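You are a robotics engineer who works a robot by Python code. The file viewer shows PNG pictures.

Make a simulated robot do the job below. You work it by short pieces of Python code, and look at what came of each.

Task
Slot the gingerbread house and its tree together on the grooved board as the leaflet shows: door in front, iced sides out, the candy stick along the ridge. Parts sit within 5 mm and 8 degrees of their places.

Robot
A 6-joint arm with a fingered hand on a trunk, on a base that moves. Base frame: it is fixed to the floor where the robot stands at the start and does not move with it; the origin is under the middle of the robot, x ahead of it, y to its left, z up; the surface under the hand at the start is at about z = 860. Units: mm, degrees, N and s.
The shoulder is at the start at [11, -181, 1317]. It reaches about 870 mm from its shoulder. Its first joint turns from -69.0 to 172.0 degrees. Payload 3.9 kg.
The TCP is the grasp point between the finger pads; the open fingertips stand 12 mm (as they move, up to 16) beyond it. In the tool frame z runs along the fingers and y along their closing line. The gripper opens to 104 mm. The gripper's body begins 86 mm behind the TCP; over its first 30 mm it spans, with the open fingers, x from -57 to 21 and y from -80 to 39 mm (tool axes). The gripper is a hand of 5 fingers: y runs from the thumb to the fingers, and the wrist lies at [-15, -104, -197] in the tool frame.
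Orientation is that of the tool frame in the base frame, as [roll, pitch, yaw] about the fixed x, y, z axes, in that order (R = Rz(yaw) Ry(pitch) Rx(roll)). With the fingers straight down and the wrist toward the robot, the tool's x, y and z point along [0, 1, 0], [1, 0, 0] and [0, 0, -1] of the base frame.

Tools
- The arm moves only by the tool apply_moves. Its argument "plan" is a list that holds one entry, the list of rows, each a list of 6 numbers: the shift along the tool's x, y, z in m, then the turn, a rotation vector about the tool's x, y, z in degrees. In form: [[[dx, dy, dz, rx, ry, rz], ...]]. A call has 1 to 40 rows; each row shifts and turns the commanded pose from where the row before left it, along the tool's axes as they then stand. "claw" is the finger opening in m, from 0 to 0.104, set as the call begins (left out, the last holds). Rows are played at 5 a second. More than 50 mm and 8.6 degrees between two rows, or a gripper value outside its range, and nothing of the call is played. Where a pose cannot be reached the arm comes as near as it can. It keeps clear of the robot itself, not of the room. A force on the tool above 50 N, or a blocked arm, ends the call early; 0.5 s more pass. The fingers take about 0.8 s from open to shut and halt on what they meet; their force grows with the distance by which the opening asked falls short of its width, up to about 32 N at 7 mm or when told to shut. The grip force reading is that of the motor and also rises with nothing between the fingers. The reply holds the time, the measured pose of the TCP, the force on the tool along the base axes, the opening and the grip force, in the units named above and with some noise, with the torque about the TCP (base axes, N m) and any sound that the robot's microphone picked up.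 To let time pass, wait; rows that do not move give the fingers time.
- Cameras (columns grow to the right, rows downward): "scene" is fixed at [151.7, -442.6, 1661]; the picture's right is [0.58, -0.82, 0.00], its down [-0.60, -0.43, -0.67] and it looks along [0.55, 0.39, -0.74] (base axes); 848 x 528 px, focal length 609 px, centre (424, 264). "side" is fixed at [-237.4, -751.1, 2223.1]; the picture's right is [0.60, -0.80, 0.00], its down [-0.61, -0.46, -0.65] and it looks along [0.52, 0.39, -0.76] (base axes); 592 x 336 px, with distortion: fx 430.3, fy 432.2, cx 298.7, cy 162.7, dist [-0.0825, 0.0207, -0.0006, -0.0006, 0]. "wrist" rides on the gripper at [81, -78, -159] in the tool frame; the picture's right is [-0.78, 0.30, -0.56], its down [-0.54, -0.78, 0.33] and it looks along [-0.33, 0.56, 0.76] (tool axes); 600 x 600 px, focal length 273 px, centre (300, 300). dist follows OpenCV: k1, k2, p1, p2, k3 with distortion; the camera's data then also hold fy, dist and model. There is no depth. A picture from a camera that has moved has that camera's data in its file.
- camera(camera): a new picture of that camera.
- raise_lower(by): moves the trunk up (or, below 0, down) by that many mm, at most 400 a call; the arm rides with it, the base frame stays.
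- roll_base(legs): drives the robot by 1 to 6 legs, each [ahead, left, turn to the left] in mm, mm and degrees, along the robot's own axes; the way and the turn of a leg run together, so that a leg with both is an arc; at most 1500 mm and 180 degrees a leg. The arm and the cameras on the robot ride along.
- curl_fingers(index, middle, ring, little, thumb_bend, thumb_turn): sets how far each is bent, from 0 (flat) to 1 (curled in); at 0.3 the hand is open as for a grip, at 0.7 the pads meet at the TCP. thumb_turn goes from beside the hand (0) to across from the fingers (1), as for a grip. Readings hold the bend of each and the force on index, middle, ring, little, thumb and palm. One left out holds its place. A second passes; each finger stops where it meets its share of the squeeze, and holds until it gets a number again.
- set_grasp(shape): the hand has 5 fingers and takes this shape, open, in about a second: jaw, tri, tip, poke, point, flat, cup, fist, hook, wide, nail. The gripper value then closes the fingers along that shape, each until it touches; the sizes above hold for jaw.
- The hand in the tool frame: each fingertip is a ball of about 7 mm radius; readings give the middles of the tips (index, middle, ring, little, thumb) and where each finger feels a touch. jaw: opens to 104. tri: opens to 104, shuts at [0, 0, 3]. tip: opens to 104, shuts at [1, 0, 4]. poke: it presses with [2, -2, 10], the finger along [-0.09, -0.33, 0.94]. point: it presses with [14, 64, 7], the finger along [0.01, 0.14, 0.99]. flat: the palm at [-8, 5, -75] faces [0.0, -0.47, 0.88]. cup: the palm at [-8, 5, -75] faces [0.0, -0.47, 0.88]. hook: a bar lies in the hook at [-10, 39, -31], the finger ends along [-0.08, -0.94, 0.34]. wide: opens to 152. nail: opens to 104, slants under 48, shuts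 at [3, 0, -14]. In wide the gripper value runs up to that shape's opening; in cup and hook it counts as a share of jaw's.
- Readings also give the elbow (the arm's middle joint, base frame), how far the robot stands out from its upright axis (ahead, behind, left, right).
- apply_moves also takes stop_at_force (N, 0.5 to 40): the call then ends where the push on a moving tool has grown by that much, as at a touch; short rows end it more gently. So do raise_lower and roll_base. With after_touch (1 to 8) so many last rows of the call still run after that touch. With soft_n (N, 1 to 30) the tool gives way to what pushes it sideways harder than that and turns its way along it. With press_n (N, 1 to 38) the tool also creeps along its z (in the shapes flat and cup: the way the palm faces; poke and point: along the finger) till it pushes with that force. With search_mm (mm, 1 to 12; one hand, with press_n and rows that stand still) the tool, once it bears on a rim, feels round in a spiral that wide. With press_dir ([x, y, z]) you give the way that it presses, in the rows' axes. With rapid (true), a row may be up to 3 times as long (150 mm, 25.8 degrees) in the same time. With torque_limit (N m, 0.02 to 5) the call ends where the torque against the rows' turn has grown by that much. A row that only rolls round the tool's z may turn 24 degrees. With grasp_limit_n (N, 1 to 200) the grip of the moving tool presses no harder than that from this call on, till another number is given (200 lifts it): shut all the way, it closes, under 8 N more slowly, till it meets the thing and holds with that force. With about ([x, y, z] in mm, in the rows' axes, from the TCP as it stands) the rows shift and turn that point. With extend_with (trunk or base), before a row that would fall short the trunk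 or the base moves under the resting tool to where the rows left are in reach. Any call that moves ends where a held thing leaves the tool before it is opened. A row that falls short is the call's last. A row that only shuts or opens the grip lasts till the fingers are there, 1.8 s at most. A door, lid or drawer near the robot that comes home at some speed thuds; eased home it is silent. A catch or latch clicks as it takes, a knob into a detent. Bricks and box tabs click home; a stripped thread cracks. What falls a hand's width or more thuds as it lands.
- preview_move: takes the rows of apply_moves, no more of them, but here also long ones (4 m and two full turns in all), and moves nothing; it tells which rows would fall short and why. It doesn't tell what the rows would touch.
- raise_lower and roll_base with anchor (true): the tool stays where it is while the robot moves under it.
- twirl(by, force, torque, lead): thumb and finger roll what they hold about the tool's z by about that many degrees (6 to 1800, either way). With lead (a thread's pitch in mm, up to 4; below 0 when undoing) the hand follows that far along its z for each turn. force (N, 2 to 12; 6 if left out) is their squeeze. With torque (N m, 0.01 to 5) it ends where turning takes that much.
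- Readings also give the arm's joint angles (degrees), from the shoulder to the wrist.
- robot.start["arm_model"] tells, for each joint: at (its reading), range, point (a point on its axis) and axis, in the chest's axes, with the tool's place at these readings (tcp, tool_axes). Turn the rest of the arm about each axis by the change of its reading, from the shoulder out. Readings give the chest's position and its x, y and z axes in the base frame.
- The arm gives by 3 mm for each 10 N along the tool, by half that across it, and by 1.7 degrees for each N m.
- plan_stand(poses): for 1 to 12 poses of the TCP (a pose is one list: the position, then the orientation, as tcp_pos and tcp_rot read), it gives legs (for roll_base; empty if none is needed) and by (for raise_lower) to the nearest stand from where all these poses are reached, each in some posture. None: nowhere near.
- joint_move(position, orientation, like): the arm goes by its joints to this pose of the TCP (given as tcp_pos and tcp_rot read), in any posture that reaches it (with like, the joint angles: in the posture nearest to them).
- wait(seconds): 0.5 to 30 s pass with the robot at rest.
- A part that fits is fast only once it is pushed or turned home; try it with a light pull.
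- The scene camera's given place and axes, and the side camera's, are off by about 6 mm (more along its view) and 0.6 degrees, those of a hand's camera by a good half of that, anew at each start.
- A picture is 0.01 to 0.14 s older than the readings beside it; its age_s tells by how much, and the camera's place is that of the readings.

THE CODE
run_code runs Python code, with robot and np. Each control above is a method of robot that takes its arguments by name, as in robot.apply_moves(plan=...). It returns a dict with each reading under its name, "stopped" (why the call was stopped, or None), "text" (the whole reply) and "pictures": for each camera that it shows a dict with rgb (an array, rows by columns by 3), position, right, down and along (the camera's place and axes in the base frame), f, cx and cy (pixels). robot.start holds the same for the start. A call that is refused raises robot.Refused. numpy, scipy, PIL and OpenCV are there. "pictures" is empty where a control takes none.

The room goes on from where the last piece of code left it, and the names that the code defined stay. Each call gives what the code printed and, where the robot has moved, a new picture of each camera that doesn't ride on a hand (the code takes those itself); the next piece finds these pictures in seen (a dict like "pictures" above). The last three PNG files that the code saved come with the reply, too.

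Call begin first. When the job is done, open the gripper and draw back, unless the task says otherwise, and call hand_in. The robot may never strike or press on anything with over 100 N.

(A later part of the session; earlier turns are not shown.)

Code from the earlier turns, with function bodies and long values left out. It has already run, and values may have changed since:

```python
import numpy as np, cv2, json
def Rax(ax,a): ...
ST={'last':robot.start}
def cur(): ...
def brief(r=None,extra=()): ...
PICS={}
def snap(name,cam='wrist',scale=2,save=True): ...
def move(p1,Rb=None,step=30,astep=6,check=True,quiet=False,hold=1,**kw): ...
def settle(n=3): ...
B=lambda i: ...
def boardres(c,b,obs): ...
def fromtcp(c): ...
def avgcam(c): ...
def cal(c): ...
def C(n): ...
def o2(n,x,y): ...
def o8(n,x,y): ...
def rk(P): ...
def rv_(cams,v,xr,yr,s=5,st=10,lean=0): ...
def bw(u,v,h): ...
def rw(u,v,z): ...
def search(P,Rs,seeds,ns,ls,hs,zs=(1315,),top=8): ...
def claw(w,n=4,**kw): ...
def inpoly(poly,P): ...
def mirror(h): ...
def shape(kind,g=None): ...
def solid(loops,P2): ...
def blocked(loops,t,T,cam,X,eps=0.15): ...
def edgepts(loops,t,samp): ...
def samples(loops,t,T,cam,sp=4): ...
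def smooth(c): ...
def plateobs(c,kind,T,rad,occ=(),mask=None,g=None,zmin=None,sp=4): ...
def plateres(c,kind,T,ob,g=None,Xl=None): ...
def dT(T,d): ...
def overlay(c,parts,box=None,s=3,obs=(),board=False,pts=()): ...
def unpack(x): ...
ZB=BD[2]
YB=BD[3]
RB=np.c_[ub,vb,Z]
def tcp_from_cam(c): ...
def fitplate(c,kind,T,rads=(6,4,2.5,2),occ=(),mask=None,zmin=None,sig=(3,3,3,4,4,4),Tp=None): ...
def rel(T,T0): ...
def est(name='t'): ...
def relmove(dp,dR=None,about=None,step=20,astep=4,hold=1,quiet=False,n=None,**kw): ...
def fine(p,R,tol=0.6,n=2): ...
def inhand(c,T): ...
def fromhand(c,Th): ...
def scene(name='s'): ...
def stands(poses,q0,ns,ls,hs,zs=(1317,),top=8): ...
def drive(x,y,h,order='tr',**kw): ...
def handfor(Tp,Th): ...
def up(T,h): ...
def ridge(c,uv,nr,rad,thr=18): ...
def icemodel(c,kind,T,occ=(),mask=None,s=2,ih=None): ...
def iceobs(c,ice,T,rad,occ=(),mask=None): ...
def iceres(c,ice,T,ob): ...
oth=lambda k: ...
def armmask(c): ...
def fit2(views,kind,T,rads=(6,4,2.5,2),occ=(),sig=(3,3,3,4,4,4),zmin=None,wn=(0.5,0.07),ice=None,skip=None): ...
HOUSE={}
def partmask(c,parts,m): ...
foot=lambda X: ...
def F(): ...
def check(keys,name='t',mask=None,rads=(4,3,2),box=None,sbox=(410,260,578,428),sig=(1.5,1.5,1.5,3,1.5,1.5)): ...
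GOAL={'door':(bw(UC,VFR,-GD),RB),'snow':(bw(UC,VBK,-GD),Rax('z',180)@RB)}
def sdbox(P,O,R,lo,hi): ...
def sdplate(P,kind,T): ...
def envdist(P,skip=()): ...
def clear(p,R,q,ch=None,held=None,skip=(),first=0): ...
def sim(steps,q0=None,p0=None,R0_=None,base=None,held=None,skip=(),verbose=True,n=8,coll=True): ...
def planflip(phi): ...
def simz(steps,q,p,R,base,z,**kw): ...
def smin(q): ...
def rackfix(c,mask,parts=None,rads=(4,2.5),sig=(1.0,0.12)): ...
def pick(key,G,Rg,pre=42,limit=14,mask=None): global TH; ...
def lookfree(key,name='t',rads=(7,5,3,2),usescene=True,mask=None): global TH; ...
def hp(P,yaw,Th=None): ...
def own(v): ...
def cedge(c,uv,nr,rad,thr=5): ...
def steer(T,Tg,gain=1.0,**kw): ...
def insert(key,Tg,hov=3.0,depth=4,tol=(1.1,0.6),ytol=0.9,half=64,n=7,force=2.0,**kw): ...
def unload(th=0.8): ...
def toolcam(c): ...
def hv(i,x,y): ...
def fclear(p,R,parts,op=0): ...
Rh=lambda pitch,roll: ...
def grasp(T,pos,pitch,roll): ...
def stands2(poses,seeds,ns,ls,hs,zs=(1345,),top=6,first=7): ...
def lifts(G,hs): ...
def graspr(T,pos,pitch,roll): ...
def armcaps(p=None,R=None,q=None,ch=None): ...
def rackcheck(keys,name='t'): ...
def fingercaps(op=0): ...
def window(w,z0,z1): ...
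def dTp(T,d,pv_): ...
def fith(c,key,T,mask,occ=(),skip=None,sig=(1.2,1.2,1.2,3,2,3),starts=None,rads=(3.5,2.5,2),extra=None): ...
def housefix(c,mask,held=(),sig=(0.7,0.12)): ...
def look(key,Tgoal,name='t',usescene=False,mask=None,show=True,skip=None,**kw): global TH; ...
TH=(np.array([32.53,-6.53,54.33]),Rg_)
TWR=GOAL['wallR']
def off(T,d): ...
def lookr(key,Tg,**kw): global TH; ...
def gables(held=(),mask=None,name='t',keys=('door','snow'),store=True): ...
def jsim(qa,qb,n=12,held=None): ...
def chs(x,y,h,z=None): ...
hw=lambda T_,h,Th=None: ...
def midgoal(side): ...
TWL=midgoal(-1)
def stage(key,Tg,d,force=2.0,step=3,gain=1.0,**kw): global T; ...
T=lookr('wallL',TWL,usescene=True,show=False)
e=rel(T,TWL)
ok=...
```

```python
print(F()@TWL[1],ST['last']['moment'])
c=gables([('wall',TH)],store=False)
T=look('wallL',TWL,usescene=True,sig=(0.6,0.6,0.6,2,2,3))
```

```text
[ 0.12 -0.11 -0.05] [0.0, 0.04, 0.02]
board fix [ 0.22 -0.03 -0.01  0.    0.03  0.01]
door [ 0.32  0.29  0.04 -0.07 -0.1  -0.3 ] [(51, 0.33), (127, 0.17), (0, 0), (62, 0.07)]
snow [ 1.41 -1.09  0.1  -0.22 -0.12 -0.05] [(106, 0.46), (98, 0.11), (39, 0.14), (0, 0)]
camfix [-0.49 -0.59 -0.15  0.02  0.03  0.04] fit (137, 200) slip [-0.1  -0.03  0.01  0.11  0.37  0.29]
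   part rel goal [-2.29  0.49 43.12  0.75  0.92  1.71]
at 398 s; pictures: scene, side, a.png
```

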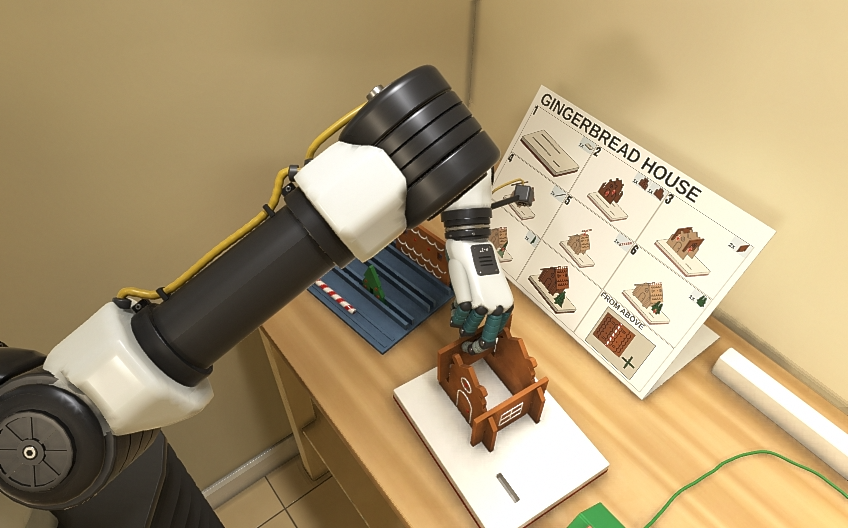

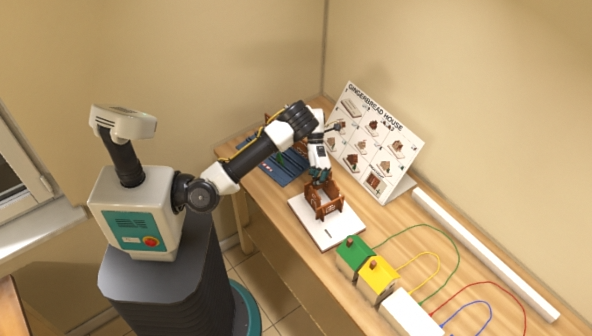

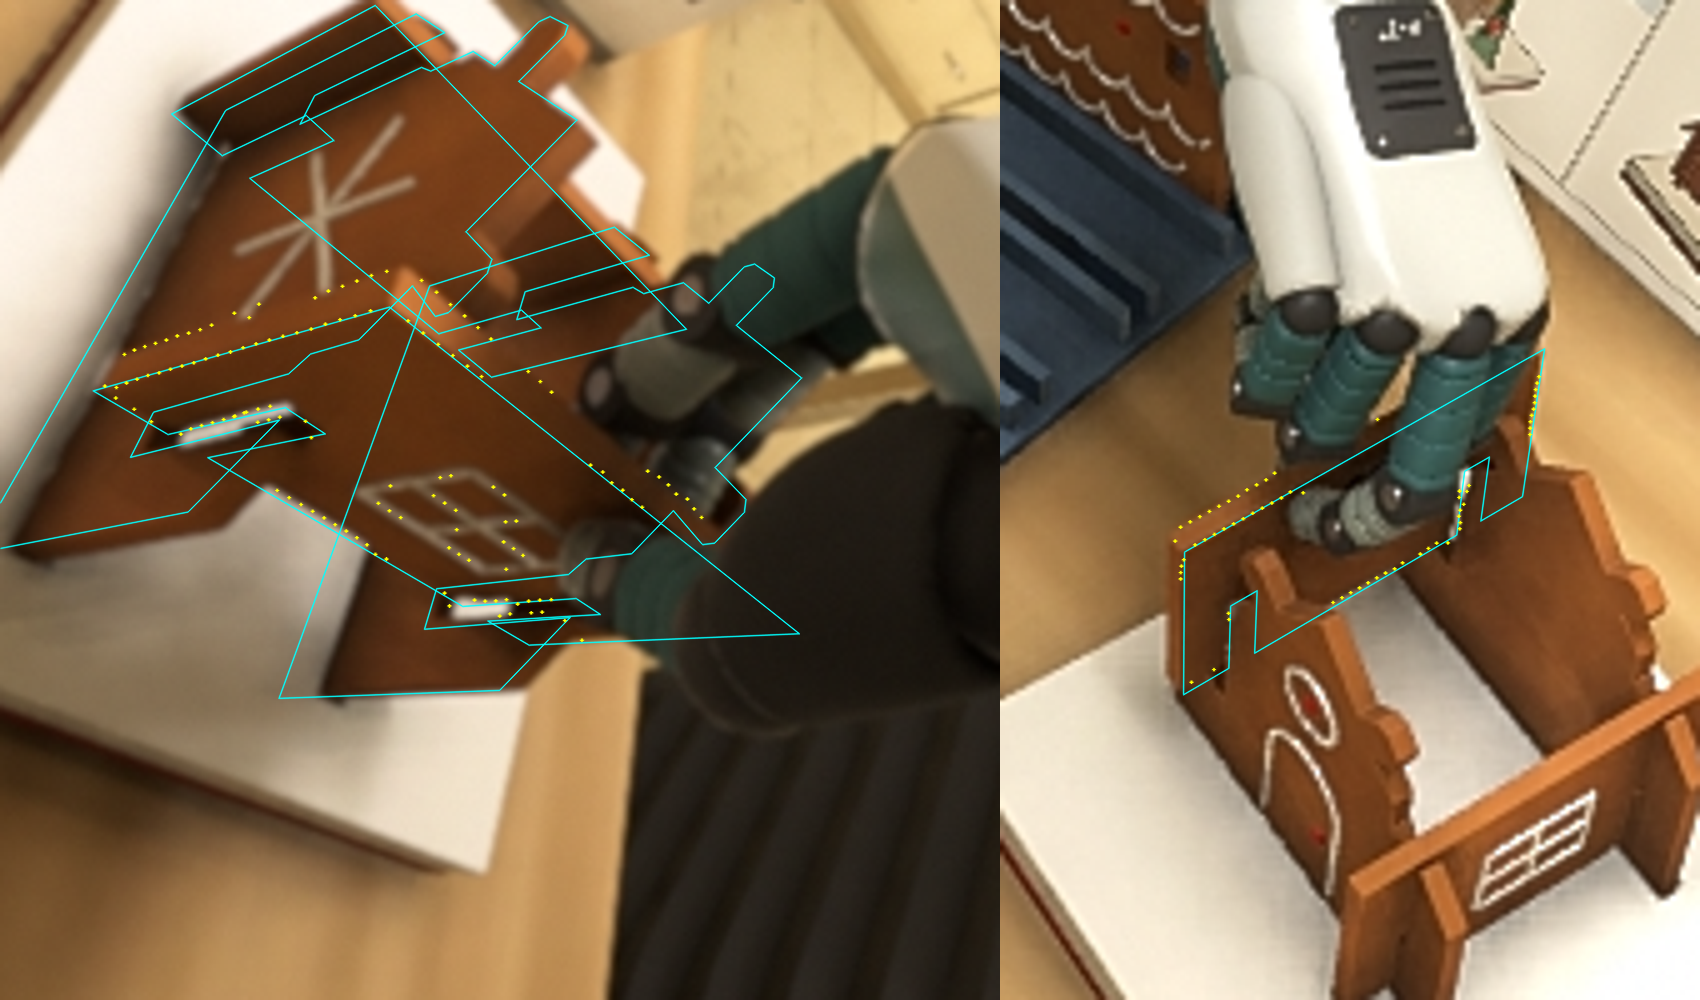

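```python
c=gables([('wall',TH)]);TWL=midgoal(-1);HOUSE['wallR']=('wall',up(midgoal(1),-0.5))
T=look('wallL',TWL,usescene=True,show=False,sig=(0.6,0.6,0.6,2,2,3));THref=TH
ok=stage('wallL',TWL,[0,0.5,34],step=1.5,usescene=True,gain=0.5)
```

```text
board fix [ 0.17  0.   -0.   -0.    0.02 -0.  ]
door [ 0.33  0.31  0.04 -0.06 -0.11 -0.34] [(50, 0.33), (123, 0.16), (0, 0), (62, 0.07)]
snow [ 1.38 -1.08  0.1  -0.22 -0.14 -0.09] [(104, 0.44), (98, 0.12), (39, 0.15), (0, 0)]
gable spacing 80.41793860108292
gable spacing 80.79156417743765
camfix [-0.45 -0.13 -0.4   0.07  0.04 -0.01] fit (144, 200) slip [ 0.19  0.17 -0.25 -0.11 -0.02 -0.04]
   part rel goal [-2.14 -0.22 43.01  0.66  0.86  0.2 ]
stage [0, 0.5, 34]  F [-0.18  0.2  -0.36] ff [9.9, 6.0, 0.0, 0.1, 16.0, 0.1]
camfix [-1.45  0.36 -0.57  0.04  0.06 -0.02] fit (132, 192) slip [-0.28 -0.32 -0.17  0.45 -0.23 -0.41]
   part rel goal [ 0.4   0.99 34.54  0.9   0.15 -0.21]
at 401 s; pictures: scene, side, a.png
```

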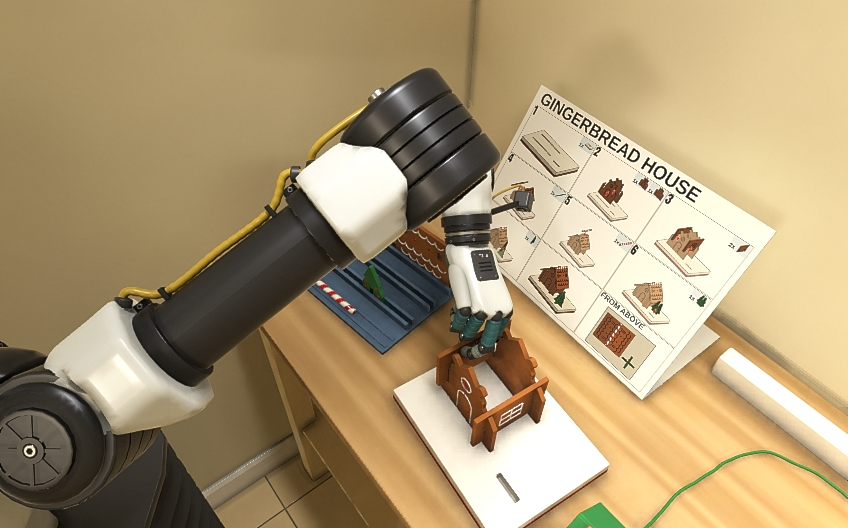

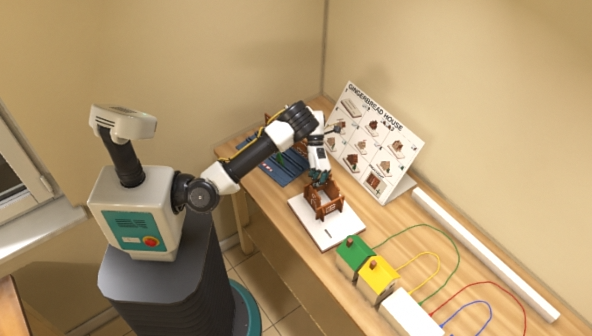

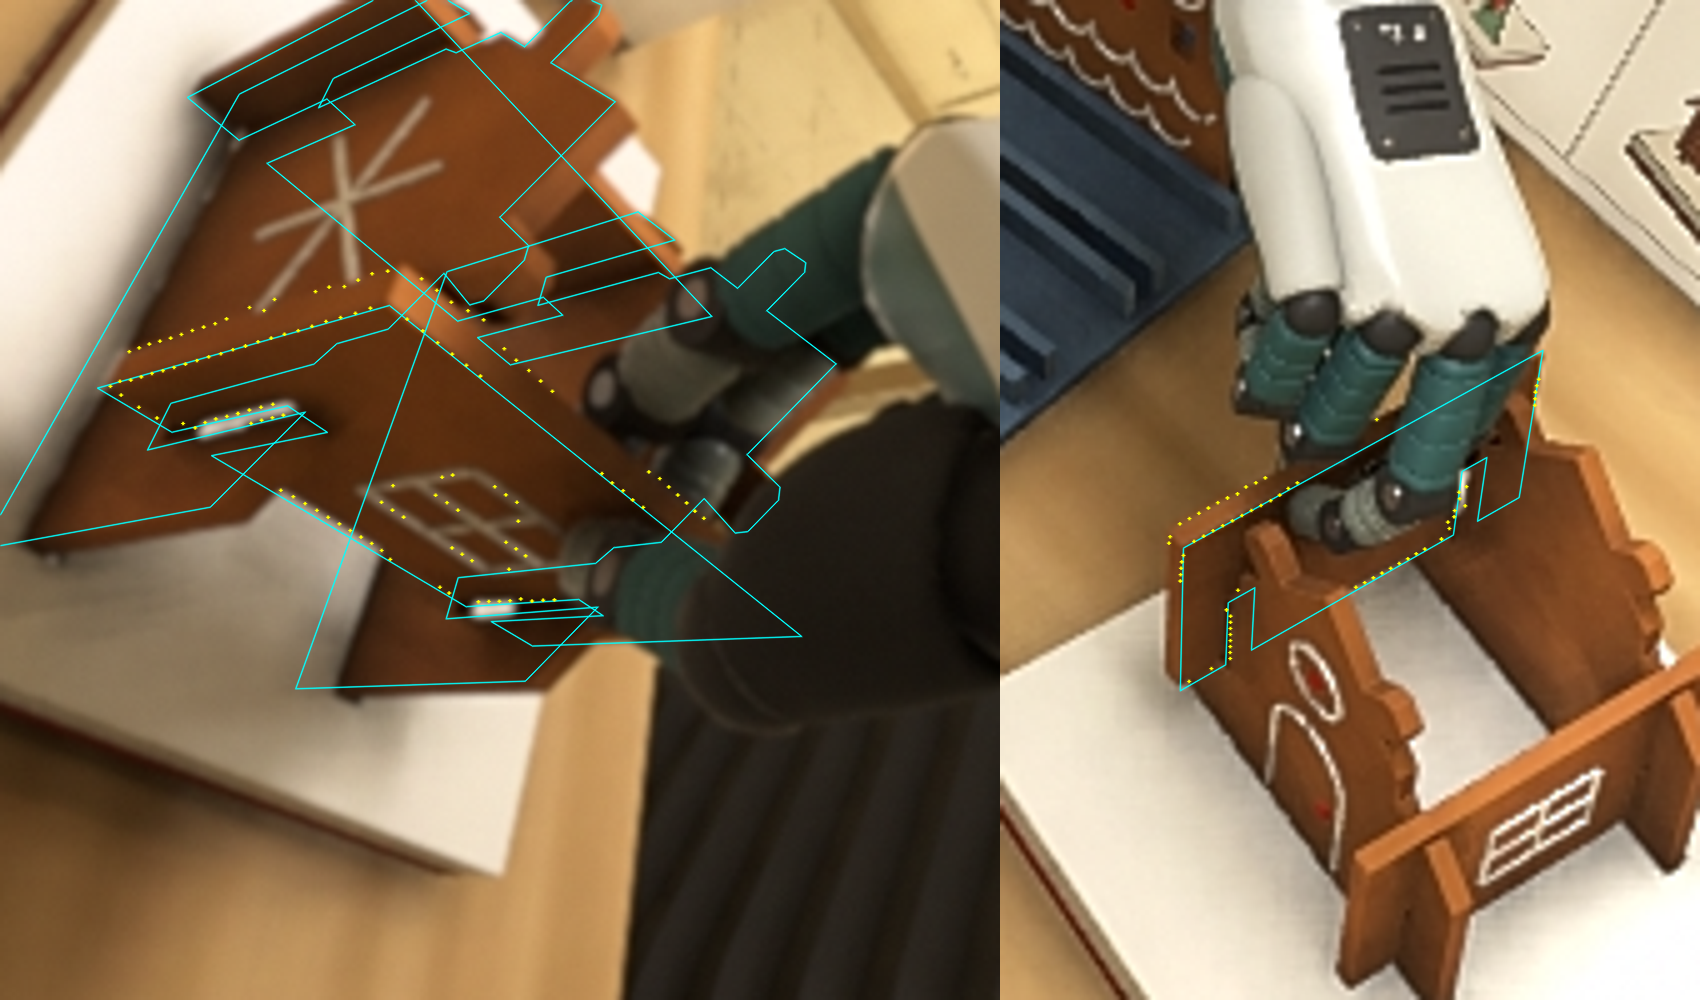

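```python
relmove(TWL[1]@[-0.2,-0.6,0],Rax('z',-0.7),quiet=True)
r=relmove([0,0,-19],step=1.5,stop_at_force=2.5);print(F()@TWL[1])
c=gables([('wall',TH)]);p,R=tcp_from_cam(c)
T=lookr('wallL',GOAL['wallL'],usescene=True)
for dz_ in (0,8,12,15): print(dz_,[fclear(p-[0,0,dz_],R,{k:HOUSE[k] for k in ('door','snow')},op) for op in (0,10)])
```

```text
t 404.2 pos [575.4, -221.8, 960.8] rot [173.1, 20.5, -29.0] F [-1.2, -0.1, 0.1] M [0.02, 0.0, 0.01] w 1.4 g 15.9 ff [9.5, 6.7, 0.1, 0.1, 16.1, 0.0] stop None
[ 0.08 -0.   -0.42]
board fix [-0.21  0.37  0.05 -0.07 -0.04 -0.03]
door [-0.52 -0.08  0.09  0.04 -0.09 -0.28] [(15, 0.27), (111, 0.15), (0, 0), (60, 0.09)]
snow [ 0.4  -1.26  0.16 -0.61 -0.16  0.18] [(110, 0.45), (102, 0.1), (41, 0.17), (0, 0)]
camfix [-1.29  0.16  0.23 -0.04  0.05 -0.06] fit (116, 164) slip [ 0.29  0.37 -0.47  0.38  0.17 -1.52]
   part rel goal [-0.14 -0.05 14.23  0.74  0.43 -1.04]
0 [(9.8, 'door', 2), (9.2, 'door', 2)]
8 [(5.7, 'door', 3), (5.7, 'door', 3)]
12 [(4.3, 'door', 3), (4.3, 'door', 3)]
15 [(2.6, 'door', 4), (2.6, 'door', 4)]
at 405 s; pictures: scene, side, a.png
```

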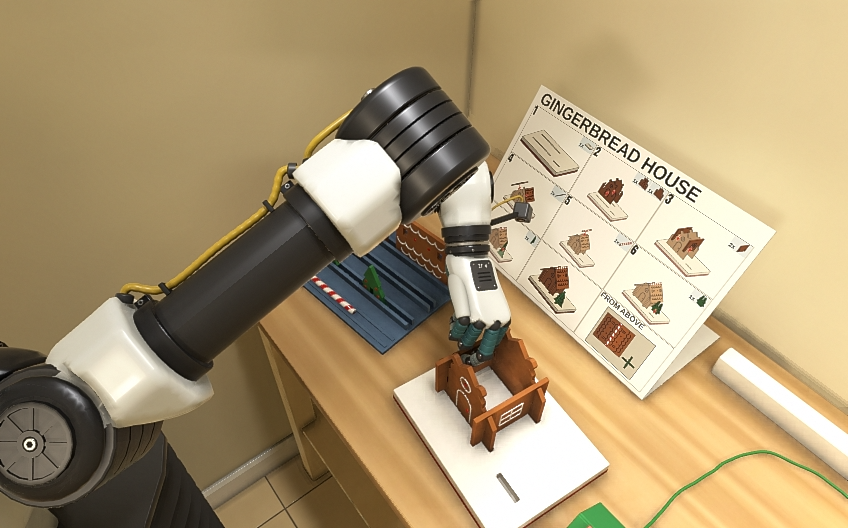

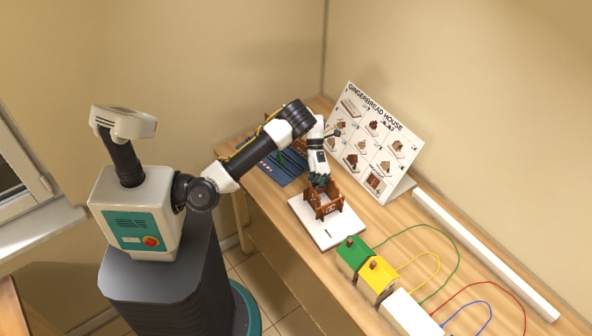

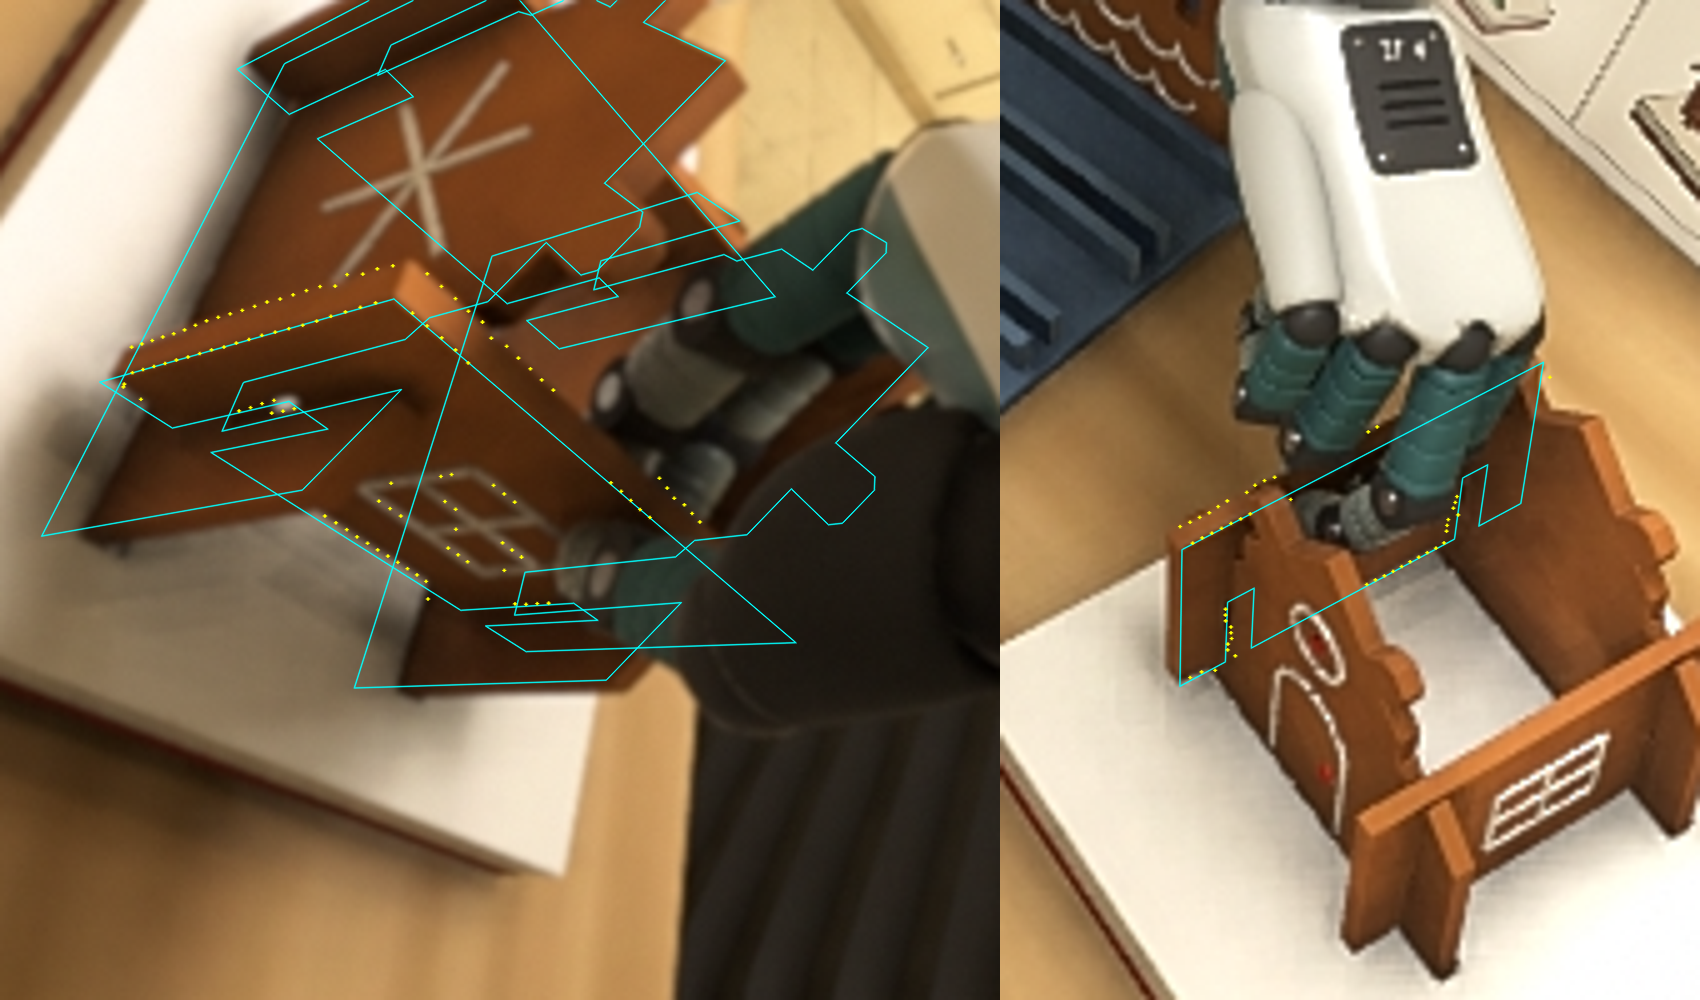

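```python
r=relmove([0,0,-16.5],step=1,stop_at_force=2.2);print(F(),ST['last']['touch'])
unload()
c=cal(snap('t',save=False));print(rel(fromhand(c,TH),GOAL['wallL']))
r=claw(0,3,grasp_limit_n=4);r=claw(17,5);brief(r)
r=relmove([0,0,80],step=8,stop_at_force=3)
HOUSE['wallL']=('wall',up(midgoal(-1),-0.5));settle(1);check(['door','snow','wallR','wallL'],sig=(0.7,0.7,0.7,1.5,0.5,0.7),sbox=(410,300,578,468))
```

```text
t 408.9 pos [574.2, -222.5, 945.5] rot [173.1, 20.5, -29.0] F [0.5, -0.9, -0.6] M [-0.05, -0.02, 0.04] w 2.1 g 16.0 ff [8.9, 7.5, 0.0, 0.1, 16.6, 0.0] stop stopped in row 18: the force on the tool changed by as much as was asked; the commanded pose now lies on the row's line, as far along as the tool got
[0.68 0.09 0.04] [[8.2, 2.2, 4.2], [-9.7, 2.3, 3.5], None, None, [-0.8, -5.6, 3.8]]
unloaded [ 0.61 -0.26 -0.04]
[ 2.23  1.17  0.82  0.74  0.54 -1.06]
t 412.7 pos [574.1, -222.5, 945.6] rot [173.2, 20.5, -29.0] F [-0.3, -0.3, 0.0] M [-0.02, 0.0, 0.0] w 17.4 g 0.0 ff [0.0, 0.0, 0.0, 0.1, 0.1, 0.0] stop None
t 417.1 pos [573.8, -220.6, 1024.9] rot [173.2, 20.5, -29.0] F [-0.5, -0.4, 0.1] M [0.0, 0.02, -0.01] w 17.4 g 0.0 ff [0.0, 0.0, 0.1, 0.0, 0.0, 0.1] stop None
gable spacing 80.52784974103155
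door [-0.73 -0.42  0.69  0.42 -0.15 -0.26] [(60, 0.22), (140, 0.14), (0, 0), (61, 0.07)]
snow [-0.16 -0.89  0.85 -1.51 -0.11 -0.06] [(111, 0.28), (118, 0.2), (41, 0.19), (0, 0)]
wallR [-0.96  0.53 -0.23  0.24 -0.01 -0.14] [(61, 0.23), (145, 0.16), (0, 0), (22, 1.46)]
wallL [ 1.41 -0.92 -1.87 -0.31 -0.1  -1.19] [(114, 0.19), (66, 0.22), (19, 0.11), (0, 0)]
at 418 s; pictures: scene, side, a.png
```

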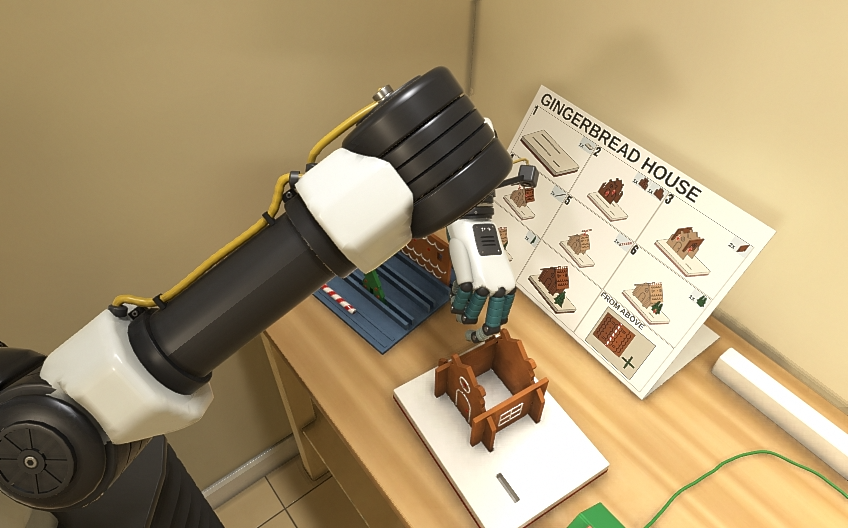

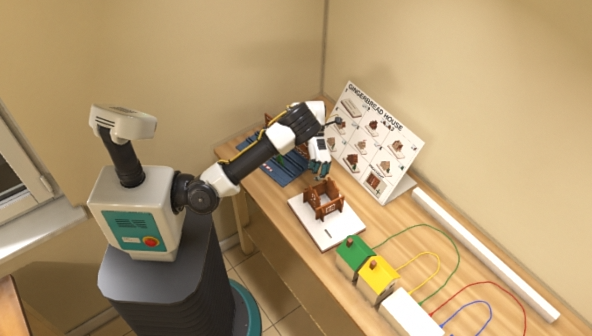

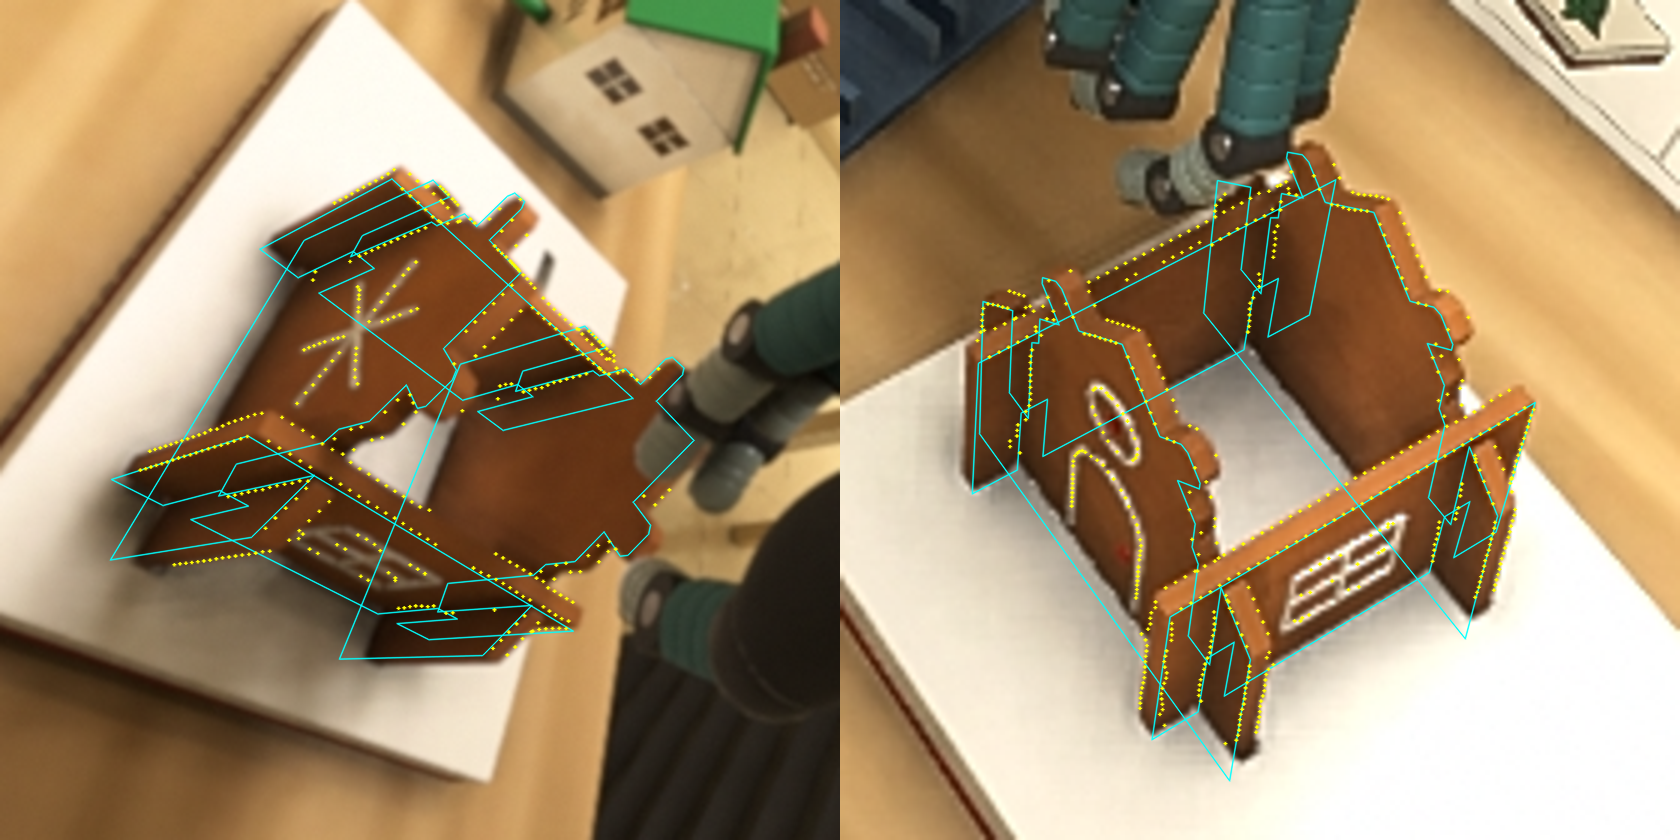

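View /

```text
1.9G	/
644K	/bin
4.0K	/bin/[
4.0K	/bin/arch
4.0K	/bin/awk
4.0K	/bin/b2sum
4.0K	/bin/base32
4.0K	/bin/base64
4.0K	/bin/basename
4.0K	/bin/basenc
4.0K	/bin/bash
4.0K	/bin/bashbug
4.0K	/bin/cat
4.0K	/bin/chcon
4.0K	/bin/chgrp
4.0K	/bin/chmod
4.0K	/bin/chown
4.0K	/bin/chroot
4.0K	/bin/cksum
4.0K	/bin/cmp
4.0K	/bin/comm
4.0K	/bin/convert
4.0K	/bin/coreutils
4.0K	/bin/cp
4.0K	/bin/csplit
4.0K	/bin/cut
4.0K	/bin/date
4.0K	/bin/dd
4.0K	/bin/df
4.0K	/bin/diff
4.0K	/bin/diff3
4.0K	/bin/dir
4.0K	/bin/dircolors
4.0K	/bin/dirname
4.0K	/bin/du
4.0K	/bin/echo
4.0K	/bin/egrep
4.0K	/bin/env
4.0K	/bin/expand
4.0K	/bin/expr
4.0K	/bin/factor
4.0K	/bin/false
4.0K	/bin/fgrep
4.0K	/bin/find
4.0K	/bin/fmt
4.0K	/bin/fold
4.0K	/bin/free
4.0K	/bin/gawk
4.0K	/bin/grep
4.0K	/bin/groups
4.0K	/bin/gunzip
4.0K	/bin/gzexe
4.0K	/bin/gzip
4.0K	/bin/head
4.0K	/bin/hostid
4.0K	/bin/hugetop
4.0K	/bin/id
4.0K	/bin/install
4.0K	/bin/join
4.0K	/bin/kill
4.0K	/bin/less
4.0K	/bin/lesskey
4.0K	/bin/link
4.0K	/bin/ln
4.0K	/bin/logname
4.0K	/bin/ls
4.0K	/bin/md5sum
4.0K	/bin/mkdir
4.0K	/bin/mkfifo
4.0K	/bin/mknod
4.0K	/bin/mktemp
4.0K	/bin/mv
4.0K	/bin/nice
4.0K	/bin/nl
4.0K	/bin/nohup
4.0K	/bin/nproc
4.0K	/bin/numfmt
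4.0K	/bin/od
4.0K	/bin/paste
4.0K	/bin/pathchk
4.0K	/bin/pgrep
4.0K	/bin/pidof
4.0K	/bin/pidwait
4.0K	/bin/pinky
4.0K	/bin/pkill
4.0K	/bin/pmap
4.0K	/bin/pr
4.0K	/bin/printenv
4.0K	/bin/printf
4.0K	/bin/ps
4.0K	/bin/ptx
4.0K	/bin/pwd
4.0K	/bin/pwdx
4.0K	/bin/python
4.0K	/bin/python3
4.0K	/bin/readlink
4.0K	/bin/realpath
4.0K	/bin/rm
4.0K	/bin/rmdir
4.0K	/bin/runcon
4.0K	/bin/sdiff
4.0K	/bin/sed
4.0K	/bin/seq
4.0K	/bin/sh
4.0K	/bin/sha1sum
4.0K	/bin/sha224sum
4.0K	/bin/sha256sum
4.0K	/bin/sha384sum
4.0K	/bin/sha512sum
4.0K	/bin/shred
4.0K	/bin/shuf
4.0K	/bin/slabtop
4.0K	/bin/sleep
4.0K	/bin/sort
4.0K	/bin/split
4.0K	/bin/stat
4.0K	/bin/stdbuf
4.0K	/bin/stty
4.0K	/bin/sum
4.0K	/bin/sync
4.0K	/bin/sysctl
4.0K	/bin/tac
4.0K	/bin/tail
4.0K	/bin/tar
4.0K	/bin/tee
4.0K	/bin/test
4.0K	/bin/timeout
4.0K	/bin/tload
4.0K	/bin/top
4.0K	/bin/touch
4.0K	/bin/tr
4.0K	/bin/true
4.0K	/bin/truncate
4.0K	/bin/tsort
4.0K	/bin/tty
4.0K	/bin/uname
4.0K	/bin/uncompress
4.0K	/bin/unexpand
4.0K	/bin/uniq
4.0K	/bin/unlink
4.0K	/bin/uptime
4.0K	/bin/users
4.0K	/bin/vdir
4.0K	/bin/vmstat
4.0K	/bin/w
4.0K	/bin/watch
4.0K	/bin/wc
4.0K	/bin/which
4.0K	/bin/who
4.0K	/bin/whoami
4.0K	/bin/xargs
4.0K	/bin/yes
4.0K	/bin/zcat
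4.0K	/bin/zcmp
4.0K	/bin/zdiff
4.0K	/bin/zegrep
4.0K	/bin/zfgrep
4.0K	/bin/zforce
4.0K	/bin/zgrep
4.0K	/bin/zless
4.0K	/bin/zmore
4.0K	/bin/znew
4.0K	/container_info.json
0	/dev
0	/dev/btrfs-control
0	/dev/console
0	/dev/cpu_dma_latency
0	/dev/fd
0	/dev/full
0	/dev/fuse
0	/dev/hwrng
0	/dev/kmsg
0	/dev/loop-control
0	/dev/loop0
0	/dev/loop1
0	/dev/loop2
0	/dev/loop3
0	/dev/loop4
0	/dev/loop5
0	/dev/loop6
0	/dev/loop7
0	/dev/net
0	/dev/null
0	/dev/ptmx
0	/dev/pts
0	/dev/random
0	/dev/shm
0	/dev/stderr
0	/dev/stdin
0	/dev/stdout
0	/dev/tty
0	/dev/tty0
0	/dev/tty1
0	/dev/tty10
0	/dev/tty11
0	/dev/tty12
0	/dev/tty13
0	/dev/tty14
0	/dev/tty15
0	/dev/tty16
0	/dev/tty17
0	/dev/tty18
0	/dev/tty19
0	/dev/tty2
0	/dev/tty20
0	/dev/tty21
0	/dev/tty22
0	/dev/tty23
0	/dev/tty24
0	/dev/tty25
0	/dev/tty26
0	/dev/tty27
0	/dev/tty28
0	/dev/tty29
0	/dev/tty3
0	/dev/tty30
0	/dev/tty31
0	/dev/tty32
0	/dev/tty33
0	/dev/tty34
0	/dev/tty35
0	/dev/tty36
0	/dev/tty37
0	/dev/tty38
0	/dev/tty39
0	/dev/tty4
0	/dev/tty40
0	/dev/tty41
0	/dev/tty42
0	/dev/tty43
0	/dev/tty44
0	/dev/tty45
0	/dev/tty46
0	/dev/tty47
0	/dev/tty48
0	/dev/tty49
0	/dev/tty5
0	/dev/tty50
0	/dev/tty51
0	/dev/tty52
0	/dev/tty53
0	/dev/tty54
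0	/dev/tty55
0	/dev/tty56
0	/dev/tty57
0	/dev/tty58
0	/dev/tty59
0	/dev/tty6
0	/dev/tty60
0	/dev/tty61
0	/dev/tty62
0	/dev/tty63
0	/dev/tty7
0	/dev/tty8
0	/dev/tty9
0	/dev/ttyS0
0	/dev/urandom
0	/dev/userfaultfd
0	/dev/vcs
0	/dev/vcs1
0	/dev/vcsa
0	/dev/vcsa1
0	/dev/vcsu
0	/dev/vcsu1
0	/dev/vda
0	/dev/vdb
0	/dev/vga_arbiter
0	/dev/vsock
0	/dev/zero
0	/dev/zram0
524K	/etc
4.0K	/etc/group
4.0K	/etc/hostname
4.0K	/etc/hosts
4.0K	/etc/ld-nix.so.preload
4.0K	/etc/ld.so.preload
4.0K	/etc/nsswitch.conf
4.0K	/etc/passwd
4.0K	/etc/profile.d
4.0K	/etc/protocols
4.0K	/etc/resolv.conf
4.0K	/etc/services
476K	/etc/ssl
12K	/home
4.0K	/home/agent
4.0K	/home/setup
4.0K	/include
44K	/include/gawkapi.h
32K	/lib
4.0K	/lib/bash
4.0K	/lib/gawk
4.0K	/lib/libguard.so
4.0K	/lib/libproc2.la
4.0K	/lib/libproc2.so
4.0K	/lib/libproc2.so.1
4.0K	/lib/libproc2.so.1.0.2
8.0K	/lib64
4.0K	/lib64/ld-linux-x86-64.so.2
28K	/libexec
4.0K	/libexec/awk
4.0K	/libexec/coreutils
4.0K	/libexec/frcode
4.0K	/libexec/less-osc8-open
4.0K	/libexec/lessecho
4.0K	/libexec/rmt
12K	/lost+found
337M	/mnt
337M	/mnt/sandboxing
1.2G	/nix
4.0K	/old_root
136M	/opt
0	/proc
4.0K	/root
4.0K	/sbin
36K	/sbin/free
40K	/sbin/hugetop
32K	/sbin/kill
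56K	/sbin/pgrep
28K	/sbin/pidof
56K	/sbin/pidwait
56K	/sbin/pkill
44K	/sbin/pmap
180K	/sbin/ps
24K	/sbin/pwdx
36K	/sbin/slabtop
36K	/sbin/sysctl
28K	/sbin/tload
172K	/sbin/top
24K	/sbin/uptime
48K	/sbin/vmstat
40K	/sbin/w
56K	/sbin/watch
1.8M	/share
4.0K	/share/awk
1.5M	/share/locale
308K	/share/man
0	/sys
0	/sys/block
0	/sys/bus
0	/sys/class
0	/sys/dev
0	/sys/devices
0	/sys/firmware
0	/sys/fs
0	/sys/kernel
0	/sys/module
0	/sys/power
4.0K	/tmp
24K	/usr
4.0K	/usr/bin
16K	/usr/local
8.0K	/var
4.0K	/var/tmp
259M	/workdir
4.0K	/workdir/pics
259M	/workdir/runs
```

```python
import inspect
import os,time
print(os.getcwd(), [f for f in os.listdir('.') if f.endswith('.png')], list(PICS.keys()))
p,R=cur()
sim([('m',p+[0,0,60],R)])
r=move(p+[0,0,60],R,step=15,stop_at_force=5)
c=snap('w')
```

```text
/workdir/runs/start0 ['w2.png', 'leaf.png', 'a.png', 'c.png', 'w.png', 'w4.png', 'sheet.png', 'rack.png', 'w3.png', 'r0.png', 'w1.png', 'b.png'] ['w1', 'w2', 'w3', 'w4', 'b0', 'b1', 'b2', 'b3', 'b4', 'b5', 'b6', 'b7', 'b8', 't', 'r0', 'r1', 'r2', 'r3', 'r4', 'r5', 'r6', 'r7', 'h_tri', 'h_tip', 'h_nail', 'h_jaw', 'p0', 'p1', 'p2', 'p3', 'p4', 'p5', 'p6', 'c1', 'c2']
m [ 574. -221. 1085.] q [-24, 127, 98, 124, -106, 153] margin 9 clear (35.1, 'doorH', 3)
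t 420.6 pos [573.3, -223.2, 1085.6] rot [173.3, 20.5, -29.0] F [-0.7, -0.2, 0.6] M [-0.03, 0.01, 0.02] w 17.4 g 0.0 ff [0.1, 0.1, 0.0, 0.0, 0.1, 0.0] stop None ('joint angles', [-23.3, 127.2, 0.0, 99.4, 125.0, -106.6, 154.2])
at 421 s; pictures: scene, side, w.png
```

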